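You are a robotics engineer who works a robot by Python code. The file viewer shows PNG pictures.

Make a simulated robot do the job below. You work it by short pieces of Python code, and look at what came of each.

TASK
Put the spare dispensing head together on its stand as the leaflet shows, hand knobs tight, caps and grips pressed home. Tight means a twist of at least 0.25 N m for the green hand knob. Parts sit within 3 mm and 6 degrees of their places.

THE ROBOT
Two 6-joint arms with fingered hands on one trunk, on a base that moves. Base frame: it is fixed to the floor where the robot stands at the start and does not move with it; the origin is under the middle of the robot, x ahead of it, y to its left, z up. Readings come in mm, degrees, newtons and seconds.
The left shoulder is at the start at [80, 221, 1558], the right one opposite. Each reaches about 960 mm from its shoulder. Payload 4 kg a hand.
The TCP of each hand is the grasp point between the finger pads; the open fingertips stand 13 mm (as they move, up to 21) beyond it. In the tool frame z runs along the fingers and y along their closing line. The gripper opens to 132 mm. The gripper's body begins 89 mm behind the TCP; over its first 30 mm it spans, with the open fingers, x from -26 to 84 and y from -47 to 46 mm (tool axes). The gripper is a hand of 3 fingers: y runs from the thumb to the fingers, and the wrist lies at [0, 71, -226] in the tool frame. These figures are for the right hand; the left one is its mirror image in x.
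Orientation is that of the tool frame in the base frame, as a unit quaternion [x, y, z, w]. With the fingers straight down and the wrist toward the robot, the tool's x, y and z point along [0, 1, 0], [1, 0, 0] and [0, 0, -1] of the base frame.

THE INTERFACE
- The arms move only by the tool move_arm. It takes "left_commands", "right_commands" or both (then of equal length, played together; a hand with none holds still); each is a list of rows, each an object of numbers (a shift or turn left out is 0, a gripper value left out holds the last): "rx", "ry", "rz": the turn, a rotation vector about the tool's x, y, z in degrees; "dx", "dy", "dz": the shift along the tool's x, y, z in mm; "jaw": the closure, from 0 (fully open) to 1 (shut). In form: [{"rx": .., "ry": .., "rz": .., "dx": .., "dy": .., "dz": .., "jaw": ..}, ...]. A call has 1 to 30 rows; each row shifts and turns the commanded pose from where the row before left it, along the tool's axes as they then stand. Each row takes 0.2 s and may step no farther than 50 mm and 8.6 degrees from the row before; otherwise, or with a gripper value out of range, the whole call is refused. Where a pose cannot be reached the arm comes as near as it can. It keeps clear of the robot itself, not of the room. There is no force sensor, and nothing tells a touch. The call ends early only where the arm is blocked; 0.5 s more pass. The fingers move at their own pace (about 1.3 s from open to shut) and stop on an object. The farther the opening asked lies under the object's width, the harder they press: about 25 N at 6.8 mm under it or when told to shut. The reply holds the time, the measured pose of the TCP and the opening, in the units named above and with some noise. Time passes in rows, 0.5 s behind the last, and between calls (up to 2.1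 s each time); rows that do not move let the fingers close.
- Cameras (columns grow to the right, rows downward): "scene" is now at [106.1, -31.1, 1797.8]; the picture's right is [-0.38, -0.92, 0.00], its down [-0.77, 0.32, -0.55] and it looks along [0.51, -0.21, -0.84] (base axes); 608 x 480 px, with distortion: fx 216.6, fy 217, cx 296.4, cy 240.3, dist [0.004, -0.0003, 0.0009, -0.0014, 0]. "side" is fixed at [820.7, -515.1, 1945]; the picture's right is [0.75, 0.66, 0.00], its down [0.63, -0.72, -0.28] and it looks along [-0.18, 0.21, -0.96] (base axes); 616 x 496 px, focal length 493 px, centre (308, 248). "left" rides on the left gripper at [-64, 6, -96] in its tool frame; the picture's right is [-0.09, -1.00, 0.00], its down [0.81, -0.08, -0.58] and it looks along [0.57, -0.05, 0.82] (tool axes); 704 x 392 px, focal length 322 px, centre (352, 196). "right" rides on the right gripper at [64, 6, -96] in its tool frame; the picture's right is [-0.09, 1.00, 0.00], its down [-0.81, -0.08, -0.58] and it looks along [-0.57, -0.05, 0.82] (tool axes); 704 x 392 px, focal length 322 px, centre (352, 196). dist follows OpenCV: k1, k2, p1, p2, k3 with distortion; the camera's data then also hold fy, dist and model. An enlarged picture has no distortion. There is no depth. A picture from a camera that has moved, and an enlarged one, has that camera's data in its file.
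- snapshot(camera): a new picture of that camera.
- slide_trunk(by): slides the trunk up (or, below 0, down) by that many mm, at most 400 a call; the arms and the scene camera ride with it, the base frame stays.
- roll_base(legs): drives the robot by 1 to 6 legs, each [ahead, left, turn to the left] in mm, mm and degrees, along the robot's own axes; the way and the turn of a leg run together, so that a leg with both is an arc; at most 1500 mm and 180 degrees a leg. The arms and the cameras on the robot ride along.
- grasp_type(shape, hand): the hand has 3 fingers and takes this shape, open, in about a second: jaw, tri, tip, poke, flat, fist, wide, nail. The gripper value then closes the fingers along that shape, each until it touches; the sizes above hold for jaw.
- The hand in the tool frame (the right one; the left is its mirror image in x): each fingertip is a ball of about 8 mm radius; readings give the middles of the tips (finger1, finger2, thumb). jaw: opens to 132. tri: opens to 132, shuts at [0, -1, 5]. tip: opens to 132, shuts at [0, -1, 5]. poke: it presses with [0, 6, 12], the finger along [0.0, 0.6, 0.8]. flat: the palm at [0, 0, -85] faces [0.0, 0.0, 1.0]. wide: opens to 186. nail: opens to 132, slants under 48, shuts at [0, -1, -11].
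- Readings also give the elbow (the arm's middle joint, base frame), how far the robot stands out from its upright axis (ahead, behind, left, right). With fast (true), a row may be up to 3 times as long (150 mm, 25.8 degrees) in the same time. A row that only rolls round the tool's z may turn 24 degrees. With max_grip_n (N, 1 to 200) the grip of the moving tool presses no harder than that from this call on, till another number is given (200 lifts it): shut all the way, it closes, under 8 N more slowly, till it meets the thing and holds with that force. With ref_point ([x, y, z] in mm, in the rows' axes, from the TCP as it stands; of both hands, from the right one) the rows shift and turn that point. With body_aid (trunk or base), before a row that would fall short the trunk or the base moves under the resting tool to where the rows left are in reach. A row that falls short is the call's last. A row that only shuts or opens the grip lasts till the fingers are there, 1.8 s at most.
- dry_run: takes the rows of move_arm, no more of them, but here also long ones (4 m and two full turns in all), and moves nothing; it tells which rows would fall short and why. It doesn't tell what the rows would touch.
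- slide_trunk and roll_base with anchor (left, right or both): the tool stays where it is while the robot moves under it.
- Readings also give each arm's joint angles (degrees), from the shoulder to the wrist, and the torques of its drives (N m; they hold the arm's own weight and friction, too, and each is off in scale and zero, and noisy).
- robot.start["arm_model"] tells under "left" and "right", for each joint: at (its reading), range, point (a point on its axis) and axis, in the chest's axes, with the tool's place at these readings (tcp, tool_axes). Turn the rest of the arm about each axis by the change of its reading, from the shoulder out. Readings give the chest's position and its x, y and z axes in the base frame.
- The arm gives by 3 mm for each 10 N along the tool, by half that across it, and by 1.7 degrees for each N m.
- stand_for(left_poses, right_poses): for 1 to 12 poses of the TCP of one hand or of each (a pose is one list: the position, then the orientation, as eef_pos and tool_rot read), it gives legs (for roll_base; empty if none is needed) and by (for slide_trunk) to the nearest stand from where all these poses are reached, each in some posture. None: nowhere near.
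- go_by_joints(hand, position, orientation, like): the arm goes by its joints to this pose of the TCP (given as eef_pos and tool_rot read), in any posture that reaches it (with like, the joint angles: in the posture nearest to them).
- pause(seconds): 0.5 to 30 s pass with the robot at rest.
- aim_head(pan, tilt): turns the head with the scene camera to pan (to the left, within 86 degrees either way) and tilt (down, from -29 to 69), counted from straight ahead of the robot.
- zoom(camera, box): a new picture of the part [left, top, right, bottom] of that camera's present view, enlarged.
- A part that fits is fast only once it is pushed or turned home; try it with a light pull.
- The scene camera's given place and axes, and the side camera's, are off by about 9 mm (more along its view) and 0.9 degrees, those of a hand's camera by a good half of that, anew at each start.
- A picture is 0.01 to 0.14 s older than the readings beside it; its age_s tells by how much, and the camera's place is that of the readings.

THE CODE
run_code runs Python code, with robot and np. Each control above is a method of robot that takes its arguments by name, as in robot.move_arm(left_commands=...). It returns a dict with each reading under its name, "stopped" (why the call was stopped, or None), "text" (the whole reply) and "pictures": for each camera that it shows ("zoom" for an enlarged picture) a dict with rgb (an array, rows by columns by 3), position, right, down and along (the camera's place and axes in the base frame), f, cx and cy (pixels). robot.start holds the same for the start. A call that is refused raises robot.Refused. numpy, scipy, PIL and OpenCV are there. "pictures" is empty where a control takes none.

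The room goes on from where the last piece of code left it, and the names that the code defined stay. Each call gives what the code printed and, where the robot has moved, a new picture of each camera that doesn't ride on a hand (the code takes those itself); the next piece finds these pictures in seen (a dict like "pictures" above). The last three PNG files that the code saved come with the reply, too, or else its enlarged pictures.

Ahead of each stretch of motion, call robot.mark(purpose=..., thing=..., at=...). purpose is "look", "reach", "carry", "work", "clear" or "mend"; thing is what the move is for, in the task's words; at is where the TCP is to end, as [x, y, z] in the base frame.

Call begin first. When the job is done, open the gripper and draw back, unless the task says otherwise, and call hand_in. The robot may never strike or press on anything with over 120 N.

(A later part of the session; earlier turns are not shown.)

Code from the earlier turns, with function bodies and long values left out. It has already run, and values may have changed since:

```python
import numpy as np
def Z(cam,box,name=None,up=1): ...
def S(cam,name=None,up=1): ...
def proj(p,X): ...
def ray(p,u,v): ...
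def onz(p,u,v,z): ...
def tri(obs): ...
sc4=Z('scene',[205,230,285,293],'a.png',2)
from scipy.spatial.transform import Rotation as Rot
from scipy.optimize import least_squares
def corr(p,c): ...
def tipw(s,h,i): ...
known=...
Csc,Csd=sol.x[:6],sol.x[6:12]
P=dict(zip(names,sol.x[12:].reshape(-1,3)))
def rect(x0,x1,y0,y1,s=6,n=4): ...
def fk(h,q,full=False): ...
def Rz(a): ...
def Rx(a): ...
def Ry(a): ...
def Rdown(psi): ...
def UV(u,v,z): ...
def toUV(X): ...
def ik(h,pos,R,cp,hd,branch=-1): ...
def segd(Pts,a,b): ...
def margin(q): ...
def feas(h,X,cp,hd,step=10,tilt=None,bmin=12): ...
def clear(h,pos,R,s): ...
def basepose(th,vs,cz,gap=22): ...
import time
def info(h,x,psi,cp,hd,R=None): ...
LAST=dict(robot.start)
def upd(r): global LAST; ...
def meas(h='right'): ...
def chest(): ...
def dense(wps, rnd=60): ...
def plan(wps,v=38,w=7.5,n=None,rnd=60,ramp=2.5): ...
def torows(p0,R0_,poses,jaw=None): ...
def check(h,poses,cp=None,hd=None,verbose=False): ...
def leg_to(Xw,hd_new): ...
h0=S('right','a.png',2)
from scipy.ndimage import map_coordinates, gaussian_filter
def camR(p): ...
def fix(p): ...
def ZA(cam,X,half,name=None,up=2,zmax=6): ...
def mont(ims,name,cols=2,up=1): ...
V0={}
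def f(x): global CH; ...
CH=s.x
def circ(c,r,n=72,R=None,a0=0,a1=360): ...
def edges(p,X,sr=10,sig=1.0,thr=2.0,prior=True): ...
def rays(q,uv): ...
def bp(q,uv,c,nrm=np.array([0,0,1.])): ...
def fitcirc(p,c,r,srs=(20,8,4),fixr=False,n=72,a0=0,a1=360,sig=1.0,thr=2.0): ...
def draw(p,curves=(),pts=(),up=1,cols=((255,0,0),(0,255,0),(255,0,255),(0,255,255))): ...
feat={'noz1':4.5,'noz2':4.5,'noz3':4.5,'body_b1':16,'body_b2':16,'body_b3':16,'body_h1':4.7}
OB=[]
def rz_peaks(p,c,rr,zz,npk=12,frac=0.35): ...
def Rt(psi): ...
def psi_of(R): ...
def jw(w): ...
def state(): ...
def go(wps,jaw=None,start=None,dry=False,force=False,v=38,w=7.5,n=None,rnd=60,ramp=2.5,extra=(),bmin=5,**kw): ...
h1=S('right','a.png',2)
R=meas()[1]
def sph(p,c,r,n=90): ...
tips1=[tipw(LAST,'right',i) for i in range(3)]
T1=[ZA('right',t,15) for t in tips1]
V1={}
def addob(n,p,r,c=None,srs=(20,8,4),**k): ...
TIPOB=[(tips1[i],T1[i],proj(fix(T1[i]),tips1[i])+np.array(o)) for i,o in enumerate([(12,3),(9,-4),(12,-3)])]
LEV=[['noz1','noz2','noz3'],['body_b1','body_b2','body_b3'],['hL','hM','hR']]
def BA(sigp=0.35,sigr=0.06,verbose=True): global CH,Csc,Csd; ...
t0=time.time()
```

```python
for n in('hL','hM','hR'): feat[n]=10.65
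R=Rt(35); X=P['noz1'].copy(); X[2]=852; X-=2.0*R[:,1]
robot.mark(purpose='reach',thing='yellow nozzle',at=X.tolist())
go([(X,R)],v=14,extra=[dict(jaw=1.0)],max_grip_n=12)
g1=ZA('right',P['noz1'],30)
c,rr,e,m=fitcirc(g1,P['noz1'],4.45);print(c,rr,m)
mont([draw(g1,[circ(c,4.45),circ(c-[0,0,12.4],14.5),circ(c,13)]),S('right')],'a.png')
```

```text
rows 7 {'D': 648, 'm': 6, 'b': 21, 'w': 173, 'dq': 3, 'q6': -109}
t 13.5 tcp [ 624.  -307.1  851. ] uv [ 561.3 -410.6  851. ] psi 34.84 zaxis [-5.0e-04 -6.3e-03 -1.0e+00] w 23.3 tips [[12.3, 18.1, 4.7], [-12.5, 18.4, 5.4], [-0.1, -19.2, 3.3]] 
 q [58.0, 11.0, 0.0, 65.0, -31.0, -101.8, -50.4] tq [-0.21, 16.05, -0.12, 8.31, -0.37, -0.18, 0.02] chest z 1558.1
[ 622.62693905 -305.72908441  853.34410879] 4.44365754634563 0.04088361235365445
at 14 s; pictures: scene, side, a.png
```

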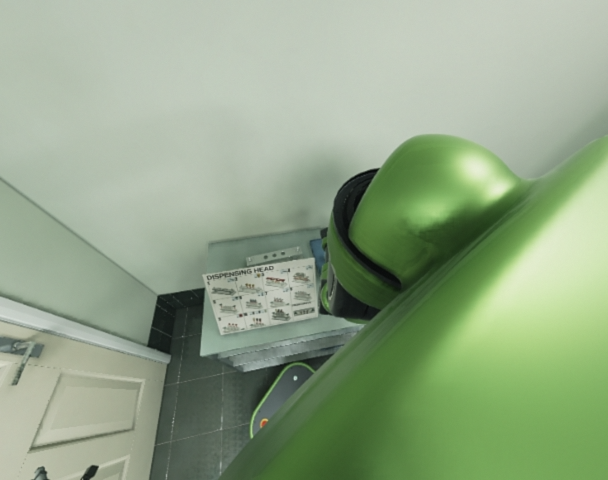

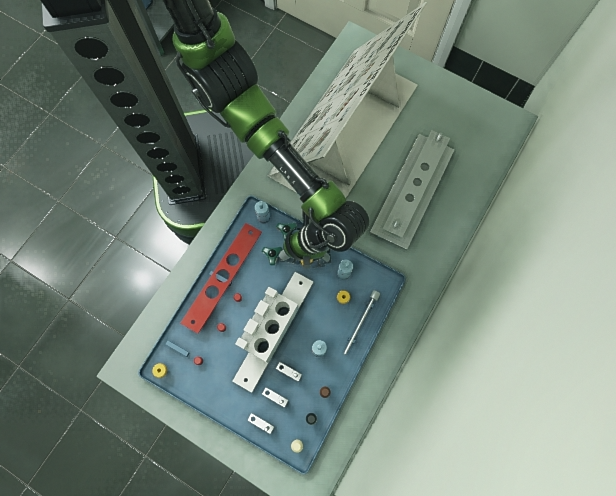

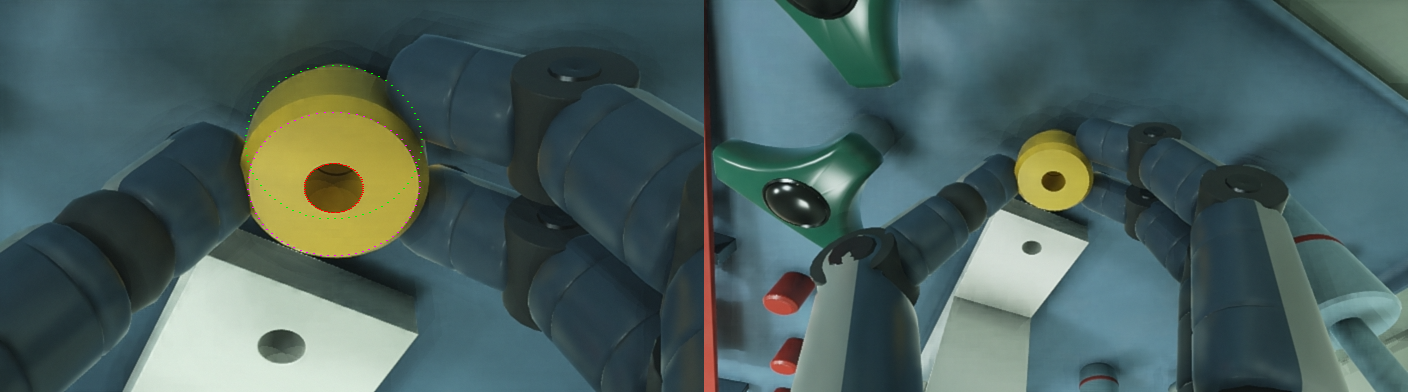

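```python
MOUNT_t=np.array([63.12,6.83,-97.33]); MOUNT_R=Rot.from_matrix([np.array([[-0.0922,0.9957,-0.001],[-0.8137,-0.0759,-0.5763],[-0.5739,-0.0523,0.8173]]).T,np.array([[-0.0919,0.9958,-0.0012],[-0.813,-0.0758,-0.5773],[-0.575,-0.0521,0.8165]]).T]).mean().as_matrix()
R=meas()[1];print(R.T@(g1['position']-meas()[0]),(R.T@camR(g1)).T.round(4))
def toolof(p):
    R=camR(p)@MOUNT_R.T; return p['position']-R@MOUNT_t,R
def axR(tx,ty): return Rot.from_rotvec(np.radians([tx,ty,0])).as_matrix()
def facing(p,c,half):
    d=fix(p)['position']-c; a=np.degrees(np.arctan2(d[1],d[0])); return a-half,a+half
def fit_axi(pics,c,prof,tilt=(0,0),srs=(10,5,3),sigz=None,sigt=3.0,show=None,thr=1.5):
    # prof: (r, dz, half angle facing the camera); negative half: the far side
    x=np.r_[np.array(c,float),tilt]; z0=c[2]
    for sr in srs:
        E=[];R=axR(*x[3:5])
        for p in pics:
            for r,dz,half in prof:
                cc=x[:3]+R[:,2]*dz; a0,a1=facing(p,cc,abs(half))
                if half<0: a0+=180;a1+=180
                e=edges(p,circ(cc,r,max(12,int(abs(half)/3)),R,a0,a1),sr,thr=thr)
                if len(e): E.append((p,r,dz,e))
        def f(x):
            R=axR(*x[3:5]);o=[]
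            for p,r,dz,e in E:
                cc=x[:3]+R[:,2]*dz; o.append((np.linalg.norm(bp(fix(p),e,cc,R[:,2])-cc,axis=1)-r)/0.08)
            o.append(x[3:5]/sigt)
            if sigz: o.append([(x[2]-z0)/sigz])
            return np.concatenate(o)
        s=least_squares(f,x,loss='cauchy'); x=s.x
    R=axR(*x[3:5])
    if show is not None:
        for p in pics: show.append(draw(p,[circ(x[:3]+R[:,2]*dz,r,72,R) for r,dz,h in prof]))
    return x[:3],x[3:5],float(np.median(np.abs(s.fun))*.08)
# profile from the standing nozzles
for p,n in[(V1['noz1'],'noz1'),(V0['noz2'],'noz2'),(V0['noz1'],'noz1')]:
    c=fitcirc(p,P[n],4.45,srs=(12,4))[0]; out=[]
    for r,dz,half in[(13,0,180),(14.5,-1.5,60),(14.5,-12.4,60)]:
        a0,a1=facing(p,c,half); e=edges(p,circ(c+[0,0,dz],r,40,None,a0,a1),5,thr=1)
        if len(e)<8: continue
        q=fix(p); s=least_squares(lambda x:np.linalg.norm(bp(q,e,c+[0,0,x[1]])[:,:2]-c[:2],axis=1)-x[0],[r,dz],loss='cauchy',f_scale=.1); out.append(s.x.round(2))
    print(out)
b=ZA('right',P['body_h1'],15); print(fitcirc(b,P['body_h1'],4.97)[:2],P['body_h1'])
```

```text
[ 63.40373466   5.70973839 -95.69245173] [[-8.970e-02  9.960e-01 -8.000e-04]
 [-8.140e-01 -7.380e-02 -5.762e-01]
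 [-5.739e-01 -5.100e-02  8.173e-01]]
[array([ 1.295e+01, -1.000e-02]), array([14.62, -2.06]), array([ 14.61, -12.  ])]
[array([13.11,  0.23]), array([14.69, -2.07]), array([ 14.65, -12.12])]
[array([12.97, -0.05]), array([14.81, -0.64]), array([ 14.66, -11.83])]
(array([ 645.82754966, -350.89295706,  837.20402663]), np.float64(4.941908794173313)) [ 647.30617575 -352.32565511  837.20402663]
at 14 s; pictures: 129_zoom.png
```

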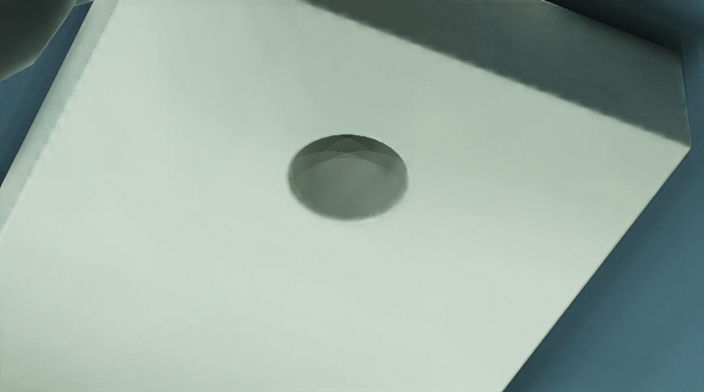

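```python
for i in range(4):
    upd(robot.pause(seconds=0.5)); p=ZA('right',P['body_h1'],15); pt,R=meas()
    e=fitcirc(p,P['body_h1'],4.97); q=fix(p)
    print(pt,R[:,2].round(4),round(psi_of(R),2),'| cam tool',toolof(p)[0].round(1),toolof(p)[1][:,2].round(4),round(psi_of(toolof(p)[1]),2),'| px',(proj(q,e[0])-[q['cx'],q['cy']]).round(1),e[0].round(1),LAST['right_joint angles'])
mont([p],'a.png',1,.3)
```

```text
[ 624.1 -307.   851.1] [-5.0e-04 -6.3e-03 -1.0e+00] 34.84 | cam tool [ 623.2 -307.5  849.4] [-0.001 -0.006 -1.   ] 34.98 | px [-148.3  310.3] [ 645.8 -350.9  837.2] [58.0, 11.0, 0.0, 65.0, -31.0, -101.8, -50.4]
[ 624.1 -307.   851.1] [-5.0e-04 -6.3e-03 -1.0e+00] 34.84 | cam tool [ 623.3 -307.5  849.4] [-0.001 -0.006 -1.   ] 34.98 | px [-148.6  309.5] [ 645.8 -350.9  837.2] [58.0, 11.0, 0.0, 65.0, -31.0, -101.8, -50.4]
[ 624.1 -307.   851.1] [-5.0e-04 -6.3e-03 -1.0e+00] 34.84 | cam tool [ 623.2 -307.5  849.4] [-0.001 -0.006 -1.   ] 34.98 | px [-148.2  309.8] [ 645.8 -350.9  837.2] [58.0, 11.0, 0.0, 65.0, -31.0, -101.8, -50.4]
[ 624.1 -307.   851.1] [-5.0e-04 -6.3e-03 -1.0e+00] 34.84 | cam tool [ 623.2 -307.5  849.4] [-0.001 -0.006 -1.   ] 34.98 | px [-148.3  310.2] [ 645.8 -350.9  837.2] [58.0, 11.0, 0.0, 65.0, -31.0, -101.8, -50.4]
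at 16 s; pictures: scene, side, a.png
```

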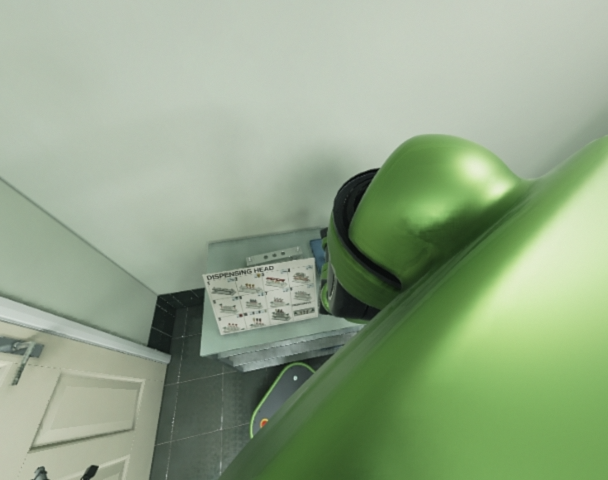

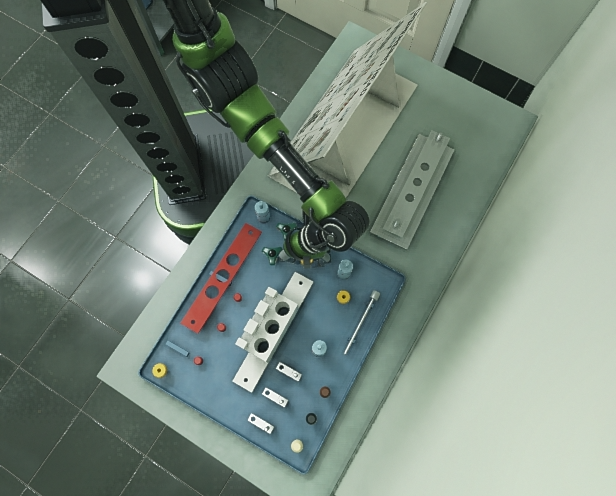

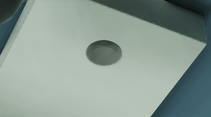

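```python
NOZ=[(4.45,0,180),(13.0,0,180),(14.65,-2.05,55),(14.65,-12.0,50)]
def inhand(p,c,tilt):
    t,R=toolof(p); return R.T@(c-t),R.T@axR(*tilt)[:,2]
g1=ZA('right',P['noz1'],18); sh=[]
c,tl,m=fit_axi([g1],np.array([622.6,-305.7,852.3]),NOZ,show=sh); print(c,tl,m,inhand(g1,c,tl))
CMD=(X.copy(),Rt(35))
def mv(wps,**k):
    global CMD
    r=go(wps,start=CMD,**k)
    if not k.get('dry'): CMD=(np.array(wps[-1][0],float),wps[-1][1]); print(' off',(meas()[0]-CMD[0]).round(1),np.degrees(Rot.from_matrix(meas()[1]@CMD[1].T).as_rotvec()).round(2))
    return r
hov=P['hR']+[0,0,42]
wps=[(X+[0,0,95],Rt(45)),(UV(670,-290,965),Rt(70)),(hov+[0,0,40],Rt(80)),(hov,Rt(80))]
mv(wps,dry=True)
mont(sh,'a.png',1)
```

```text
[ 623.02020197 -305.8510034   852.85926001] [-0.49457338 -2.54936282] 0.018431920357238063 (array([ 1.24017109,  1.01684727, -3.44161782]), array([ 0.03403141, -0.03031008, -0.99896104]))
rows 13 {'D': 669, 'm': 4, 'b': 22, 'w': 91, 'dq': 9, 'q6': -111}
every row is in reach
at 16 s; pictures: scene, side, a.png
```

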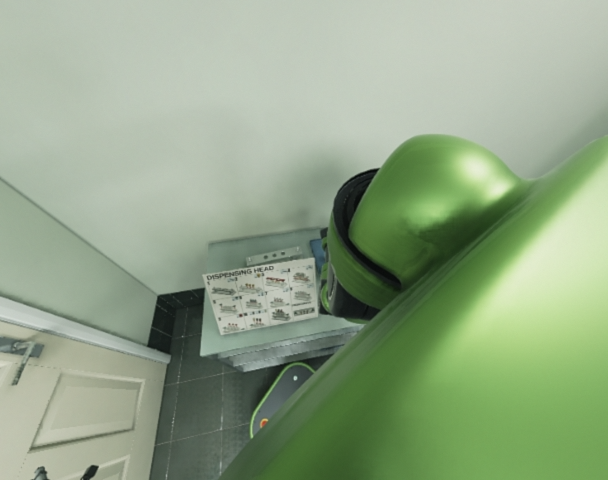

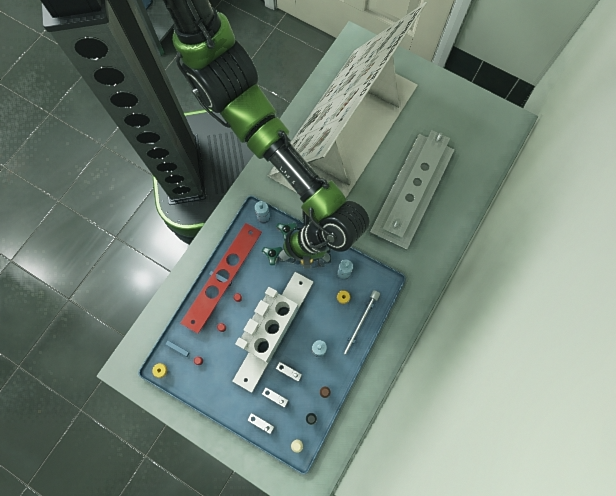

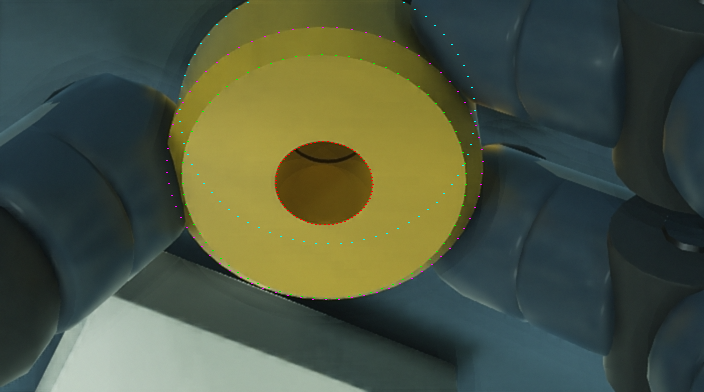

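```python
robot.mark(purpose='carry',thing='yellow nozzle',at=(P['hR']+[0,0,14]).tolist())
wps=[(X+[0,0,100],Rt(45)),(UV(670,-290,970),Rt(70)),(hov+[0,0,40],Rt(80)),(hov,Rt(80))]
mv(wps,v=34)
h2=S('right','a.png',2);h2['cam']='right'
R=meas()[1];print(R.T@(h2['position']-meas()[0]),(R.T@camR(h2)).T.round(4))
```

```text
rows 14 {'D': 669, 'm': 3, 'b': 22, 'w': 91, 'dq': 8, 'q6': -112}
t 18.8 tcp [708.8 -42.1 918.2] uv [ 690.8 -164.3  918.2] psi 79.91 zaxis [-0.    -0.002 -1.   ] w 22.8 tips [[11.8, 17.4, 5.6], [-12.5, 18.4, 5.4], [0.1, -18.6, 4.1]] 
 q [24.5, 24.2, 0.0, 57.5, -35.7, -100.4, -63.3] tq [0.78, 20.66, -0.07, 8.75, -0.36, -0.04, 0.03] chest z 1558.8
 off [-0.2  0.7  0.8] [-0.11  0.   -0.09]
[ 62.50988178   4.78178024 -96.60988178] [[-9.160e-02  9.958e-01  7.000e-04]
 [-8.133e-01 -7.440e-02 -5.771e-01]
 [-5.746e-01 -5.340e-02  8.167e-01]]
at 19 s; pictures: scene, side, a.png
```

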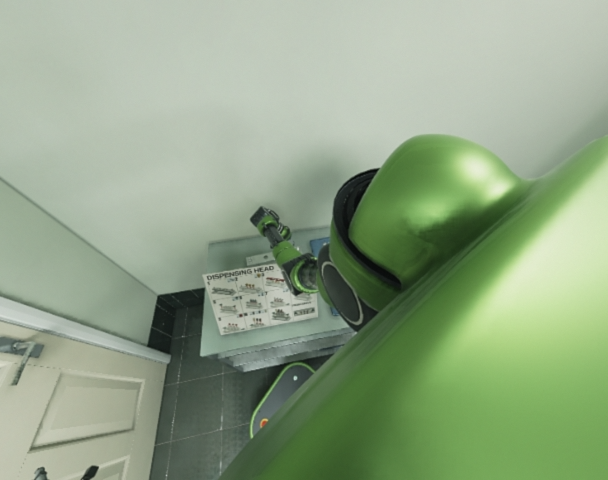

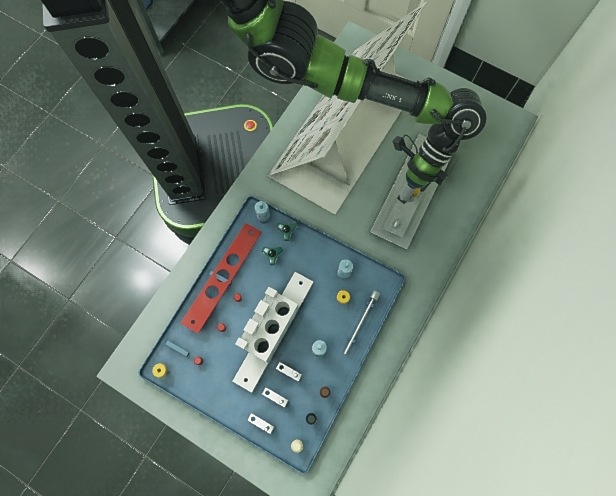

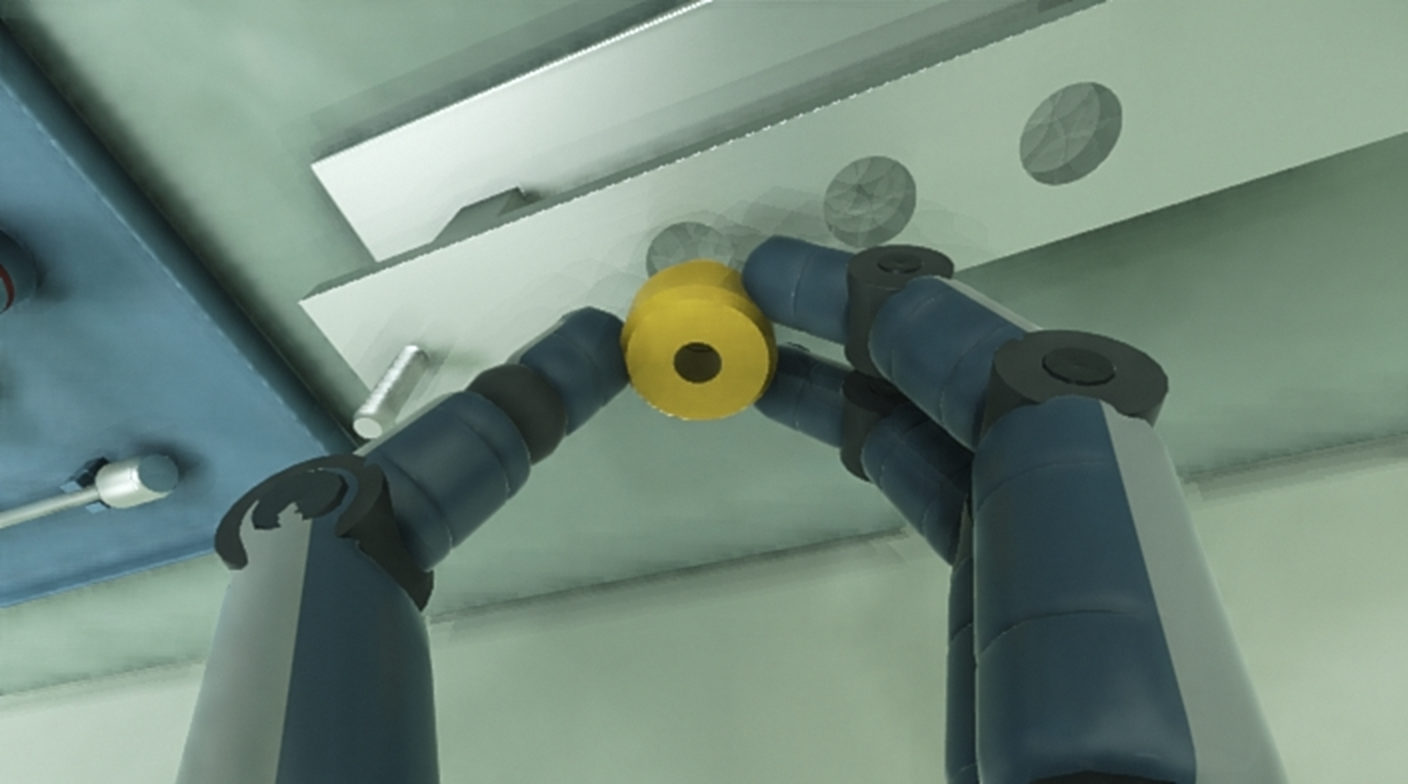

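```python
def seg(a,b,n=20): return np.linspace(np.array(a,float),np.array(b,float),n)
def edges2(p,X,sr,sig=1.0,thr=1.5,mask=None):
    q=fix(p); uv=proj(q,X); t=np.gradient(uv,axis=0); t/=np.linalg.norm(t,axis=1)[:,None]+1e-9; nr=np.stack([t[:,1],-t[:,0]],1)
    key='_g%.1f'%sig
    if key not in p: p[key]=gaussian_filter(p['rgb'].astype(float),(sig,sig,0))
    im=p[key]; H,W=im.shape[:2]; ss=np.arange(-sr,sr+.01,.25)
    ok=(uv[:,0]>3)&(uv[:,0]<W-3)&(uv[:,1]>3)&(uv[:,1]<H-3)&((X-q['position'])@q['along']>10)
    if mask is not None: ok&=mask(q,X)
    I=[];E=[]
    for i0 in np.where(ok)[0]:
        xy=uv[i0]+ss[None,:,None]*nr[i0]+np.array([-1.5,0,1.5])[:,None,None]*t[i0]
        pr_=np.stack([map_coordinates(im[...,k],[xy[...,1]-.5,xy[...,0]-.5],order=1,mode='nearest').mean(0) for k in range(3)],1)
        g=gaussian_filter(np.linalg.norm(np.gradient(pr_,axis=0),axis=1)*4,2); i=np.argmax(np.minimum(g,3*np.median(g)+6+g*.15)*np.exp(-.5*(ss/sr)**2))
        while 0<i<len(g)-1 and max(g[i-1],g[i+1])>g[i]: i+=1 if g[i+1]>g[i-1] else -1
        if i in(0,len(ss)-1) or g[i]<thr: continue
        d=(g[i-1]-g[i+1])/(2*(g[i-1]-2*g[i]+g[i+1])-1e-9)
        I.append(i0);E.append(uv[i0]+(ss[i]+d*.25)*nr[i0])
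    I=np.array(I,int); return I,np.array(E).reshape(-1,2),nr[I]
def fit_rigid(pics,t,R,model,sig=(5,5,5,1,1,2),srs=(2.0,1.0,0.5),show=None,thr=1.5,mask=None,noise=0.1,verbose=False):
    # model(cam position in the part frame) -> list of curves; srs in mm; sig: prior on shift (world) and turn (world)
    t=np.array(t,float); x=np.zeros(6); sig=np.array(sig,float)
    pose=lambda x:(t+x[:3],Rot.from_rotvec(np.radians(x[3:])).as_matrix()@R)
    for sr in srs:
        tt,RR=pose(x); E=[]
        for p in pics:
            q=fix(p)
            for ci,C in enumerate(model(RR.T@(q['position']-tt))):
                Xw=tt+C@RR.T; dep=(Xw-q['position'])@q['along']
                if dep.mean()<10: continue
                I,e,nr=edges2(p,Xw,max(2.0,sr*q['f']/dep.mean()),thr=thr,mask=mask)
                if len(I): E.append((q,C[I],e,nr,dep[I]/q['f'],p,ci))
        def f(x):
            tt,RR=pose(x)
            return np.concatenate([((proj(q,tt+C@RR.T)-e)*nr).sum(1)*sc/noise for q,C,e,nr,sc,p,ci in E]+[x/sig])
        N=sum(len(e[1]) for e in E)
        def loss(z):
            k=np.arange(len(z))<N; s2=max(1,(sr/noise/4)**2); y=z/s2
            return np.where(k,[s2*np.log1p(y),1/(1+y),-1/(1+y)**2/s2],[z,np.ones_like(z),0*z])
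        s=least_squares(f,x,loss=loss); x=s.x
    tt,RR=pose(x); res=np.abs(s.fun[:N])*noise
    if verbose:
        for q,C,e,nr,sc,p,ci in E: d=((proj(q,tt+C@RR.T)-e)*nr).sum(1)*sc; print('   curve',ci,len(d),np.median(d).round(2),np.median(np.abs(d)).round(2))
    if show is not None:
        for p in pics: show.append(draw(p,[tt+C@RR.T for C in model(RR.T@(fix(p)['position']-tt))]))
    return tt,RR,(N,round(float(np.median(res)),3),round(float((res<.2).mean()),2))
def arc(cam,c,r,half,n=None):
    c=np.array(c,float); a=np.degrees(np.arctan2(cam[1]-c[1],cam[0]-c[0]))+(180 if half<0 else 0); h=abs(half)
    return circ(c,r,n or max(12,int(h/3)),None,a-h,a+h)
def axi_model(prof): return lambda cam:[arc(cam,(0,0,dz),r,h) for r,dz,h in prof]
def stand_model(cam):
    C=[circ((0,y,0),10.65,60) for y in(44,0,-44)]
    C+=[seg((24,-140,0),(24,140,0),60),seg((-24,-140,0),(-24,140,0),60),seg((-22,-140,0),(22,-140,0),12),seg((-22,140,0),(22,140,0),12)]
    return C
d=P['hL']-P['hR']; SY=np.degrees(np.arctan2(-d[0],d[1])); print(SY)
V2=[ZA('right',P[n],22) for n in('hL','hM','hR')]+[ZA('right',P['studR']-[0,0,20],30)]
sh=[]
St,SR,m=fit_rigid(V2,P['hM'],Rz(SY),stand_model,sig=(3,3,3,.3,.3,.5),srs=(3,1.5,.7,.4),show=sh,verbose=True,thr=.8)
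print(St,np.degrees(Rot.from_matrix(SR).as_rotvec()),m)
t,R=toolof(h2); g=ZA('right',t+R@[1,1,0],22)
nt,nR,m=fit_rigid([g],t+R@[1.2,1.0,-3.4],np.eye(3),axi_model(NOZ),sig=(3,3,3,4,4,.01),show=sh,verbose=True);print(nt,nR[:,2],m,R.T@(nt-t),R.T@nR[:,2])
mont(sh,'a.png')
```

```text
14.1906434425834
   curve 0 60 -0.01 0.02
   curve 1 15 0.01 0.02
   curve 3 8 0.0 0.0
   curve 4 6 0.03 0.03
   curve 0 21 0.0 0.01
   curve 1 59 0.0 0.02
   curve 2 14 -0.04 0.06
   curve 3 6 0.01 0.01
   curve 4 5 0.0 0.0
   curve 1 22 -0.02 0.03
   curve 2 44 0.03 0.06
   curve 3 4 0.06 0.09
   curve 4 5 0.02 0.02
   curve 3 5 -0.04 0.1
   curve 4 9 0.02 0.02
   curve 5 10 -0.02 0.03
[699.02210552  -2.72387134 874.29280279] [ 0.12575852 -0.38203269 14.24240504] (293, 0.023, 0.96)
   curve 0 60 0.01 0.01
   curve 1 56 -0.01 0.01
   curve 2 18 0.02 0.02
   curve 3 12 -0.03 0.04
[708.28969978 -43.60089415 920.80739579] [-0.01965346 -0.05130777  0.99848949] (146, 0.016, 0.98) [ 1.14008289  0.68505181 -3.30003766] [ 0.01936712 -0.05518616 -0.99828824]
at 19 s; pictures: a.png
```

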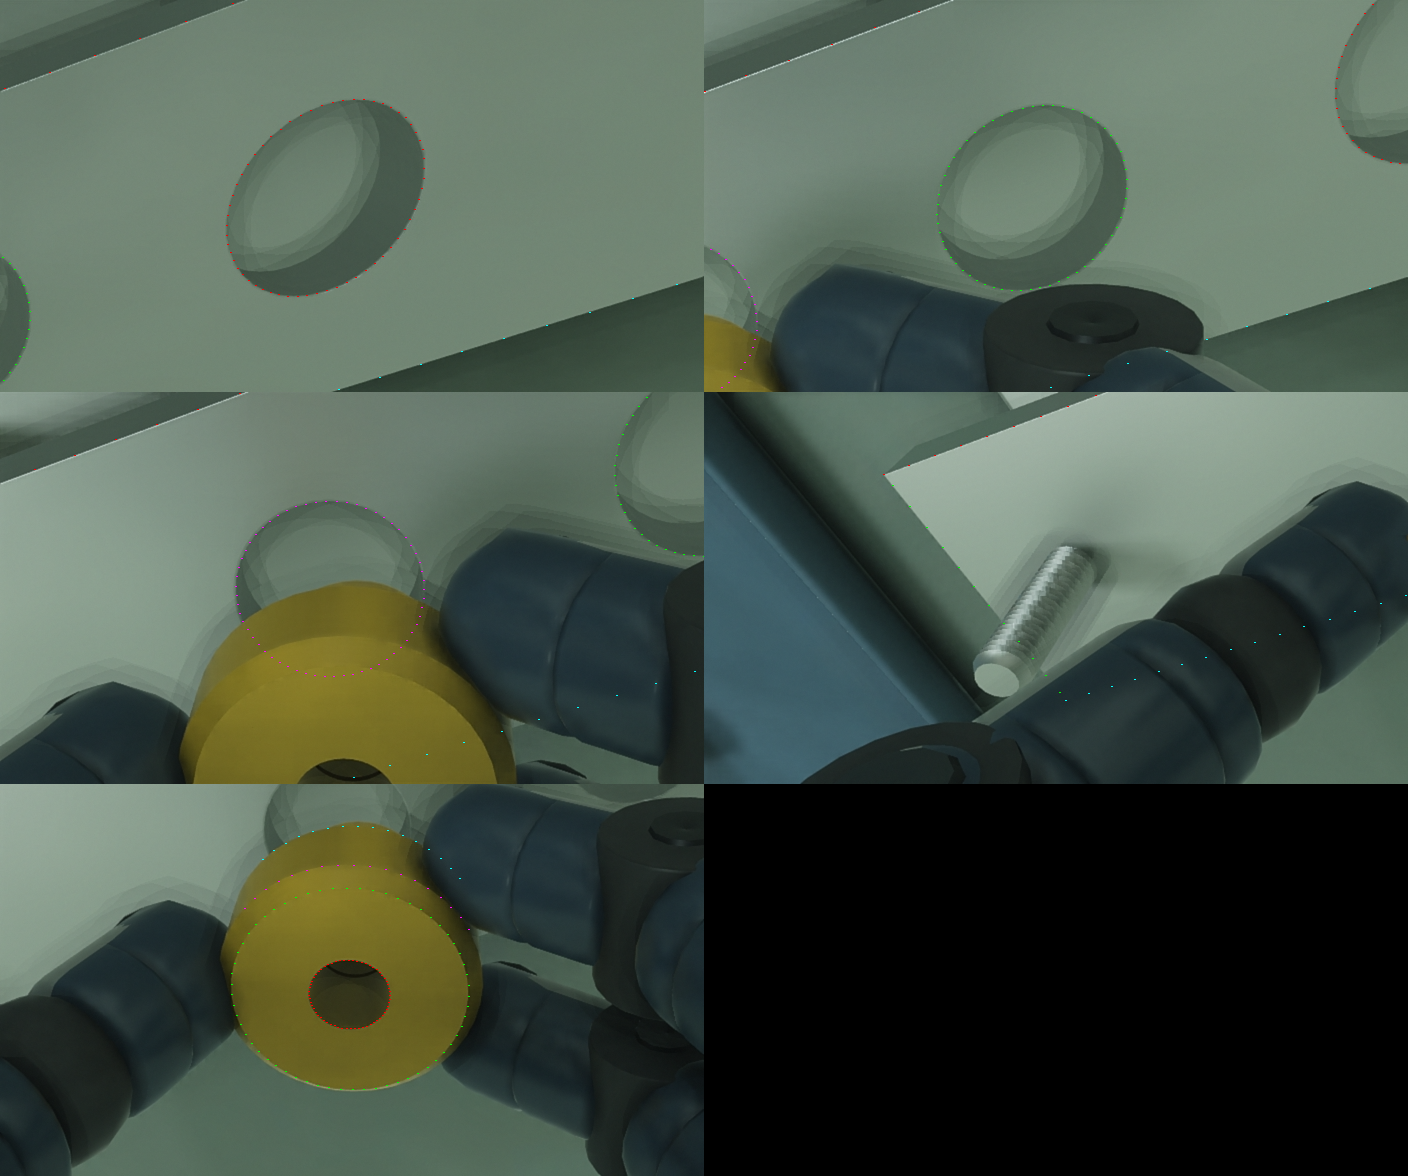

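```python
def align_axis(a,b):
    a=a/np.linalg.norm(a);b=b/np.linalg.norm(b);c=np.cross(a,b);s=np.linalg.norm(c)
    return np.eye(3) if s<1e-9 else Rot.from_rotvec(c/s*np.arctan2(s,a@b)).as_matrix()
def cmd_for(pic,pt,dR,tt):
    # commanded pose that turns the held part by dR (picture's frame) about pt and brings pt to tt
    t,R=toolof(pic); t2=tt+dR@(t-pt); R2=dR@R
    return CMD[0]+CMD[1]@(R.T@(t2-t)),CMD[1]@(R.T@R2)
def up(c,dz): return (c[0]+[0,0,dz],c[1])
hole=St+SR@[0,-44,0]; zs=SR[:,2]; dR=align_axis(nR[:,2],zs)
A=cmd_for(g,nt,dR,hole+zs*(12+17)); B=cmd_for(g,nt,dR,hole+zs*(12+6))
print(A[0]-CMD[0],B[0]-CMD[0])
mv([A,B],v=7,w=2,rnd=3,ramp=1.5)
def look_noz(y,guess_h):
    global St,SR,nt,nR,g
    pics=[ZA('right',P[n],22) for n in('hL','hM','hR')]; sh=[]
    St,SR,m=fit_rigid(pics,P['hM'],Rz(SY),stand_model,sig=(3,3,3,.3,.3,.5),srs=(3,1.5,.7,.4),show=sh,thr=.8)
    t,R=toolof(pics[0]); g=ZA('right',t+R@guess_h,22)
    nt,nR,m2=fit_rigid([g],t+R@guess_h,np.eye(3),axi_model(NOZ),sig=(3,3,3,4,4,.01),srs=(3,1.5,.7,.4),show=sh)
    print('stand',St.round(2),np.degrees(Rot.from_matrix(SR).as_rotvec()).round(2),m,'part',m2,'top in stand frame',(SR.T@(nt-St)-[0,y,0]).round(2),'axis',(SR.T@nR[:,2]).round(3),'in tool',(R.T@(nt-t)).round(2))
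    mont(sh,'a.png',2,.7)
look_noz(-44,np.array([1.1,.7,-3.3]))
```

```text
[  1.32886013  -1.94730301 -17.55977513] [  1.39614113  -1.87185292 -28.5593106 ]
rows 6 {'D': 695, 'm': 16, 'b': 37, 'w': 85, 'dq': 3, 'q6': -99}
t 20.3 tcp [711.2 -44.2 889.2] uv [ 692.8 -166.8  889.2] psi 80.04 zaxis [-0.012  -0.052  -0.9986] w 22.9 tips [[11.8, 17.4, 5.6], [-12.5, 18.4, 5.4], [0.3, -20.1, 3.7]] 
 q [23.9, 28.4, 0.0, 45.0, -36.8, -95.9, -58.6] tq [-0.06, 21.3, -0.06, 7.35, -0.23, -0.01, 0.01] chest z 1558.8
 off [0.8 0.5 0.4] [-0.21 -0.07  0.03]
stand [ 6.9907e+02 -2.5000e-01  8.7538e+02] [-0.09 -0.38 14.19] (210, 0.032, 0.9) part (150, 0.013, 0.98) top in stand frame [-0.48  0.53 17.48] axis [-0.011 -0.006  1.   ] in tool [ 1.18  0.44 -3.36]
at 20 s; pictures: scene, side, a.png
```

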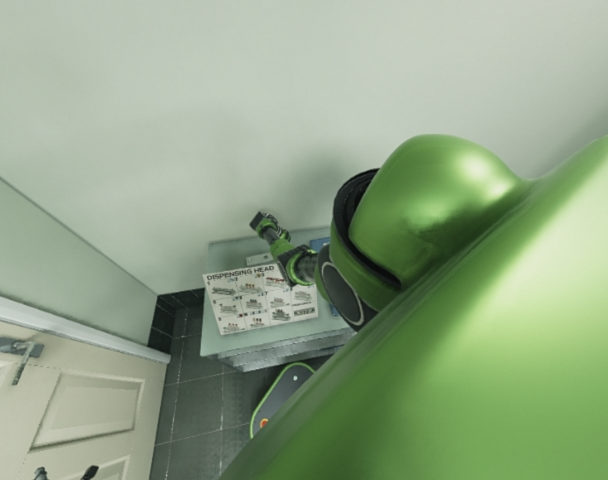

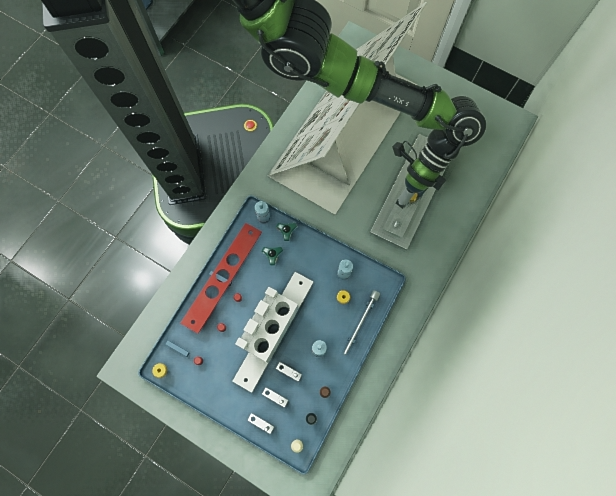

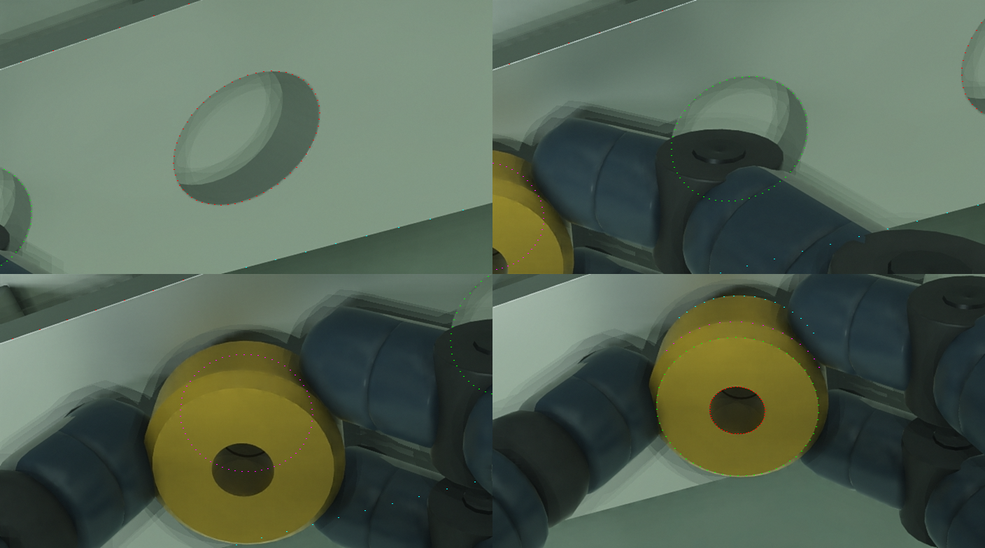

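```python
for p,n in zip(V2[:2],('hL','hM')): addob(n,p,10.65,c=P[n]+[0.8,-2,-1],thr=.8)
pL=ZA('right',P['hL'],22); addob('hL',pL,10.65,c=P['hL']+[0.8,0,0],thr=.8)
# finger joints from the last full picture (side discs lie about 9 mm off each finger's middle)
t,R=toolof(h2)
for nme,uv,xx in [('f1 distal',(899,264),21),('f1 middle',(1080,366),23),('f2 distal',(880,393),-3)]:
    print(nme,(R.T@(bp(fix(h2),np.array([uv])/2,t+R[:,0]*xx,R[:,0])[0]-t)).round(1))
robot.mark(purpose='clear',thing='yellow nozzle',at=(CMD[0]+[0,0,60]).tolist())
upd(robot.move_arm(right_commands=[dict(jaw=jw(38))]))
X2=P['noz2'].copy();X2[2]=898
robot.mark(purpose='reach',thing='yellow nozzle',at=P['noz2'].tolist())
wps=[(CMD[0]+[0,0,70],Rt(80)),(UV(690,-420,960),Rt(85)),(X2,Rt(85))]
print(toUV(P['noz2']),toUV(P['pis2_top']),info('right',(676,-438,852),85,*chest()),info('right',(676,-438,852),110,*chest()))
p=ZA('right',P['hR'],25);mont([p],'a.png',1)
```

```text
hL right [688.19  39.9  874.39] 10.66 72 0.022
hM right [699.01  -2.71 874.39] 10.68 68 0.044
hL right [688.24  42.34 875.39] 10.65 72 0.018
f1 distal [ 21.   33.6 -11.1]
f1 middle [ 23.   44.4 -44.2]
f2 distal [ -3.   32.1 -11.5]
[ 676.40589378 -439.06209073  853.38833225] [ 646.62801799 -385.87264511  918.11776821] D689 q[55, 23, 46, -43, -69, -83] board29 wall112 D669 q[57, 17, 56, -40, -55, -107] board23 wall136
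at 22 s; pictures: scene, side, a.png
```

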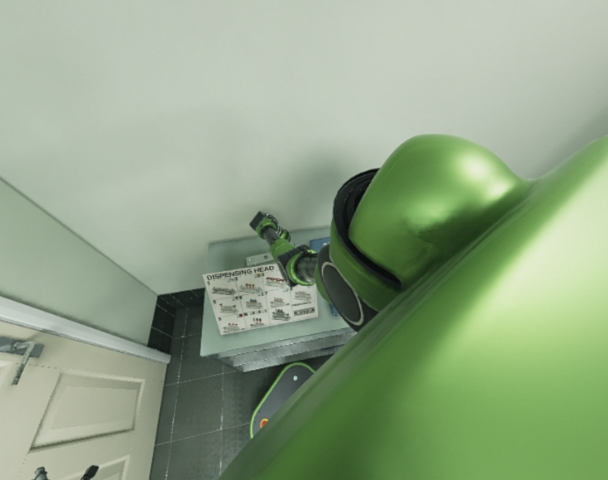

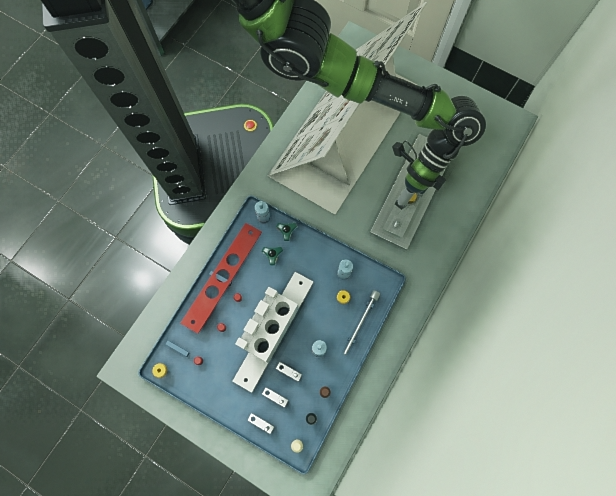

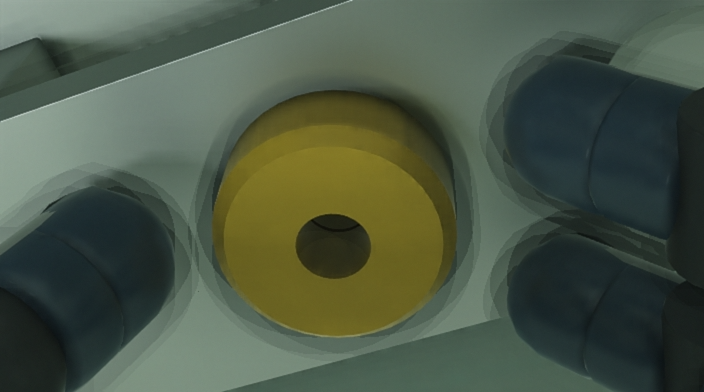

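```python
for pic,L in [(h0,[('distal',(1163,259),21),('middle',(1232,388),23),('th mid',(205,535),11),('th dist',(285,405),8)]),(h1,[('distal',(962,264),21),('middle',(1146,374),23),('th mid',(245,512),11),('th dist',(478,400),8)]),(h2,[('th mid',(300,497),11),('th dist',(520,395),8)])]:
    t,R=toolof(pic)
    for nme,uv,xx in L: print(nme,(R.T@(bp(fix(pic),np.array([uv])/2,t+R[:,0]*xx,R[:,0])[0]-t)).round(1))
t0=time.time();BA(0.7,0.12);print(time.time()-t0)
```

```text
distal [ 21.   69.3 -17.3]
middle [ 23.   56.5 -50.1]
th mid [ 11.  -59.2 -47.3]
th dist [  8.  -67.4 -15.6]
distal [ 21.   42.4 -13.1]
middle [ 23.   50.  -46.6]
th mid [ 11.  -56.2 -43.8]
th dist [  8.  -33.8 -19. ]
th mid [ 11.  -50.  -41.8]
th dist [  8.  -27.1 -18.6]
body_b1 [ 663.82 -428.16  895.7    15.54]
body_b2 [ 673.32 -471.04  895.73   15.53]
body_b3 [ 682.81 -513.93  895.78   15.52]
body_h1 [ 647.19 -352.25  837.78    4.97]
hL [687.7   41.82 875.82  10.61]
hM [ 6.9840e+02 -6.9000e-01  8.7584e+02  1.0660e+01]
hR [709.14 -43.21 875.84   5.46]
noz1 [ 625.64 -304.95  853.89    4.45]
noz2 [ 742.05 -315.27  853.93    4.44]
noz3 [ 549.11 -696.35  853.9     4.41]
CH [-0.43  1.18 -5.66 -0.36  0.52  0.59] Csd [-7.93  0.61 -9.65 -0.13 -0.05  0.04] Csc [-1.53  6.1  -1.36 -0.39 -1.09 -0.08] rms 0.28
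[[-0.23 -0.46 -0.07 -0.05 -0.1  -0.04]
 [ 0.39  0.2  -0.13  0.02  0.02  0.05]
 [-0.12  1.95  0.53  0.06  0.03 -0.02]
 [-0.26 -0.38 -0.14 -0.03  0.02  0.  ]]
6.645206928253174
at 22 s; pictures: none, as the robot has not moved
```

```python
feat['hR']=10.65
def hand_spheres(w):
    yt=w/2+7; S_=[]
    I=lambda a:np.interp(yt,[8,18,28,74],a)
    for x in(12,-12):
        pts=[((x,yt,5.5),8),((x,I([24,33.3,42.4,69.3]),I([-9,-11.2,-13.1,-17.3])),10.5),((x,I([38,44.4,50,56.5]),I([-41,-44.2,-46.6,-50])),12),((x,30,-92),13)]
        for (a,ra),(b,rb) in zip(pts[:-1],pts[1:]):
            for t in np.linspace(0,1,5): S_.append((*(np.array(a)*(1-t)+np.array(b)*t),ra*(1-t)+rb*t))
    pts=[((0,-yt-1,3.5),9),((0,I([-20,-28,-35,-68]),-16),11),((0,I([-44,-50,-56,-60]),I([-40,-42,-44,-47])),13),((0,-25,-95),14)]
    for (a,ra),(b,rb) in zip(pts[:-1],pts[1:]):
        for t in np.linspace(0,1,5): S_.append((*(np.array(a)*(1-t)+np.array(b)*t),ra*(1-t)+rb*t))
    S_+=[(68,6,-103,19),(45,6,-112,16),(0,0,-118,33),(0,25,-118,30),(0,-20,-118,30)]
    return np.array(S_)
OBS={}
def cyl(c,r,z0,z1): return ('c',np.array(c[:2],float),r,z0,z1)
def box(c,yaw,lo,hi): return ('b',np.array(c,float),Rz(yaw),np.array(lo,float),np.array(hi,float))
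def sd_(o,X):
    if o[0]=='c':
        d=np.stack([np.linalg.norm(X[:,:2]-o[1],axis=1)-o[2],np.maximum(o[3]-X[:,2],X[:,2]-o[4])],1)
    else:
        Y=(X-o[1])@o[2]; d=np.maximum(o[3]-Y,Y-o[4])
    return np.linalg.norm(np.maximum(d,0),axis=1)+np.minimum(d.max(1),0)
ZT=827.5
def pis_obs(c,z0): return [cyl(c,15,z0,z0+70),cyl(c,4.5,z0,z0+91)]
def body_obs(c,yaw): return [box(c,yaw,(-24,-68,-69),(24,68,0)),box(c,yaw,(-24,-140,-69),(24,140,-59)),box(c,yaw,(-45,-68,-8),(-24,68,19))]
for i in(1,2,3):
    OBS['pis%d'%i]=pis_obs(P['pis%d_top'%i],ZT); OBS['cap%d'%i]=[cyl(P['cap%d'%i],9,ZT,841.5)]
    OBS['noz%d'%i]=[cyl(P['noz%d'%i],14.7,ZT,854)]
    c=P['lev%d_top'%i]; OBS['lev%d'%i]=[cyl(c,4,ZT,894),box([c[0],c[1],ZT],12.6,(-45,-8,0),(9,8,20))]
for n in('brown','black','cream'): OBS[n]=[cyl(P[n],11.5,ZT,874)]
for n in('knob1','knob2'): OBS[n]=[cyl(P[n],28,860,879),cyl(P[n],9,ZT,870)]
d=P['body_b1']-P['body_b3']; BY=np.degrees(np.arctan2(-d[0],d[1])); print(BY)
OBS['body']=body_obs(P['body_b2'],BY)
OBS['pin']=[box((P['pin_head']+P['pin_tip'])/2,12.6,(-8,-75,-10),(8,82,8))]
OBS['gasket']=[box(P['gask_b2'],12.6,(-24,-140,-14),(24,0,12)),box(P['gask_b2'],12.6,(-24,0,-14),(24,140,1))]
OBS['tray']=[box([665,-458,0],12.6,(-210,-240,0),(210,240,ZT))]
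SC=P['hM'].copy()
def stand(x,y,z): return SC+Rz(SY)@np.array([x,y,z],float)
OBS['stand']=[box(SC,SY,(-24,-140,-60),(24,140,0)),cyl(stand(0,122,0),4,870,906),cyl(stand(0,-122,0),4,870,906)]
OBS['noz1']=[cyl(stand(0,-44,0),14.7,870,888)]
def hclear(poses,w,held=None,skip=(),top=4):
    res={}
    for i,(p,R) in enumerate(poses):
        ww=w[i] if hasattr(w,'__len__') else w
        S_=hand_spheres(ww)
        if held is not None: S_=np.r_[S_,held]
        X=p+S_[:,:3]@R.T
        for k,os_ in OBS.items():
            if k in skip: continue
            res[k]=min(res.get(k,999),min((sd_(o,X)-S_[:,3]).min() for o in os_))
    return [(k,round(float(v),1)) for k,v in sorted(res.items(),key=lambda t:t[1])[:top]]
def pathclear(wps,w,held=None,skip=(),rnd=60):
    D=dense([CMD]+list(wps),rnd)[::6]; return hclear([(p,R.as_matrix()) for p,R in D]+[wps[-1]],w,held,skip)
for psi in(55,60,65,70): print(psi,hclear([(np.array([*P['noz2'][:2],852]),Rt(psi))],44,skip=['noz2']),info('right',(676,-438,852),psi,*chest()))
X2=P['noz2'].copy();X2[2]=896
wps=[(CMD[0]+[0,0,80],Rt(78)),(UV(690,-400,975),Rt(66)),(X2+[0,0,45],Rt(64)),(X2,Rt(64))]
print(pathclear(wps,44))
```

```text
12.480006266080954
55 [('tray', 11.0), ('pin', 12.8), ('pis2', 19.5), ('body', 36.3)] D716 q[56, 35, 26, -38, -80, -56] board59 wall77
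60 [('tray', 11.0), ('pin', 14.5), ('pis2', 16.2), ('body', 38.5)] D712 q[56, 33, 31, -39, -79, -61] board50 wall82
65 [('tray', 11.0), ('pis2', 12.5), ('pin', 16.5), ('body', 41.5)] D707 q[56, 30, 35, -40, -78, -65] board44 wall88
70 [('pis2', 8.4), ('tray', 11.0), ('pin', 18.7), ('body', 45.0)] D703 q[55, 28, 38, -41, -76, -70] board40 wall94
[('stand', -2.1), ('noz1', 6.8), ('pis2', 13.8), ('noz2', 32.1)]
at 22 s; pictures: none, as the robot has not moved
```

```python
mv(wps,v=34,jaw=lambda i,n:jw(46) if i>=3 else None)
def see_axi(c,prof,half=22,sig=(4,4,3,.2,.2,.01),srs=(4,2,1,.5),name='a.png'):
    g=ZA('right',c,half); sh=[]
    t,R,m=fit_rigid([g],c,np.eye(3),axi_model(prof),sig=sig,srs=srs,show=sh)
    print('seen',t.round(2),R[:,2].round(3),m,'prior',np.round(c,2)); mont(sh,name,1); return g,t,R
def rel(pic,X):
    # a point of the picture's frame, in the frame of the commanded pose
    t,R=toolof(pic); return CMD[0]+CMD[1]@(R.T@(X-t))
g,nt,nR=see_axi(P['noz2'],NOZ); print(rel(g,nt))
OB.append(('noz2',g,fitcirc(g,nt,4.45,srs=(5,3))[2]))
```

```text
rows 14 {'D': 691, 'm': 7, 'b': 38, 'w': 77, 'dq': 10, 'q6': -108}
t 25.4 tcp [ 742.4 -317.4  894.5] uv [ 676.2 -441.3  894.5] psi 64.04 zaxis [ 0.0037 -0.0025 -1.    ] w 46.1 tips [[12.1, 30.4, 4.9], [-12.1, 29.8, 4.7], [-0.3, -31.9, 4.3]] 
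 q [56.0, 24.7, 0.0, 52.4, -39.2, -87.2, -72.6] tq [0.28, 20.84, -0.16, 9.31, -0.46, 0.0, 0.03] chest z 1558.3
 off [ 0.4 -2.1 -1.5] [-0.15 -0.21  0.04]
seen [ 741.53 -316.68  853.55] [0. 0. 1.] (146, 0.017, 0.92) prior [ 742.05 -315.27  853.93]
[ 742.23624425 -313.62682638  856.27893796]
at 25 s; pictures: scene, side, a.png
```

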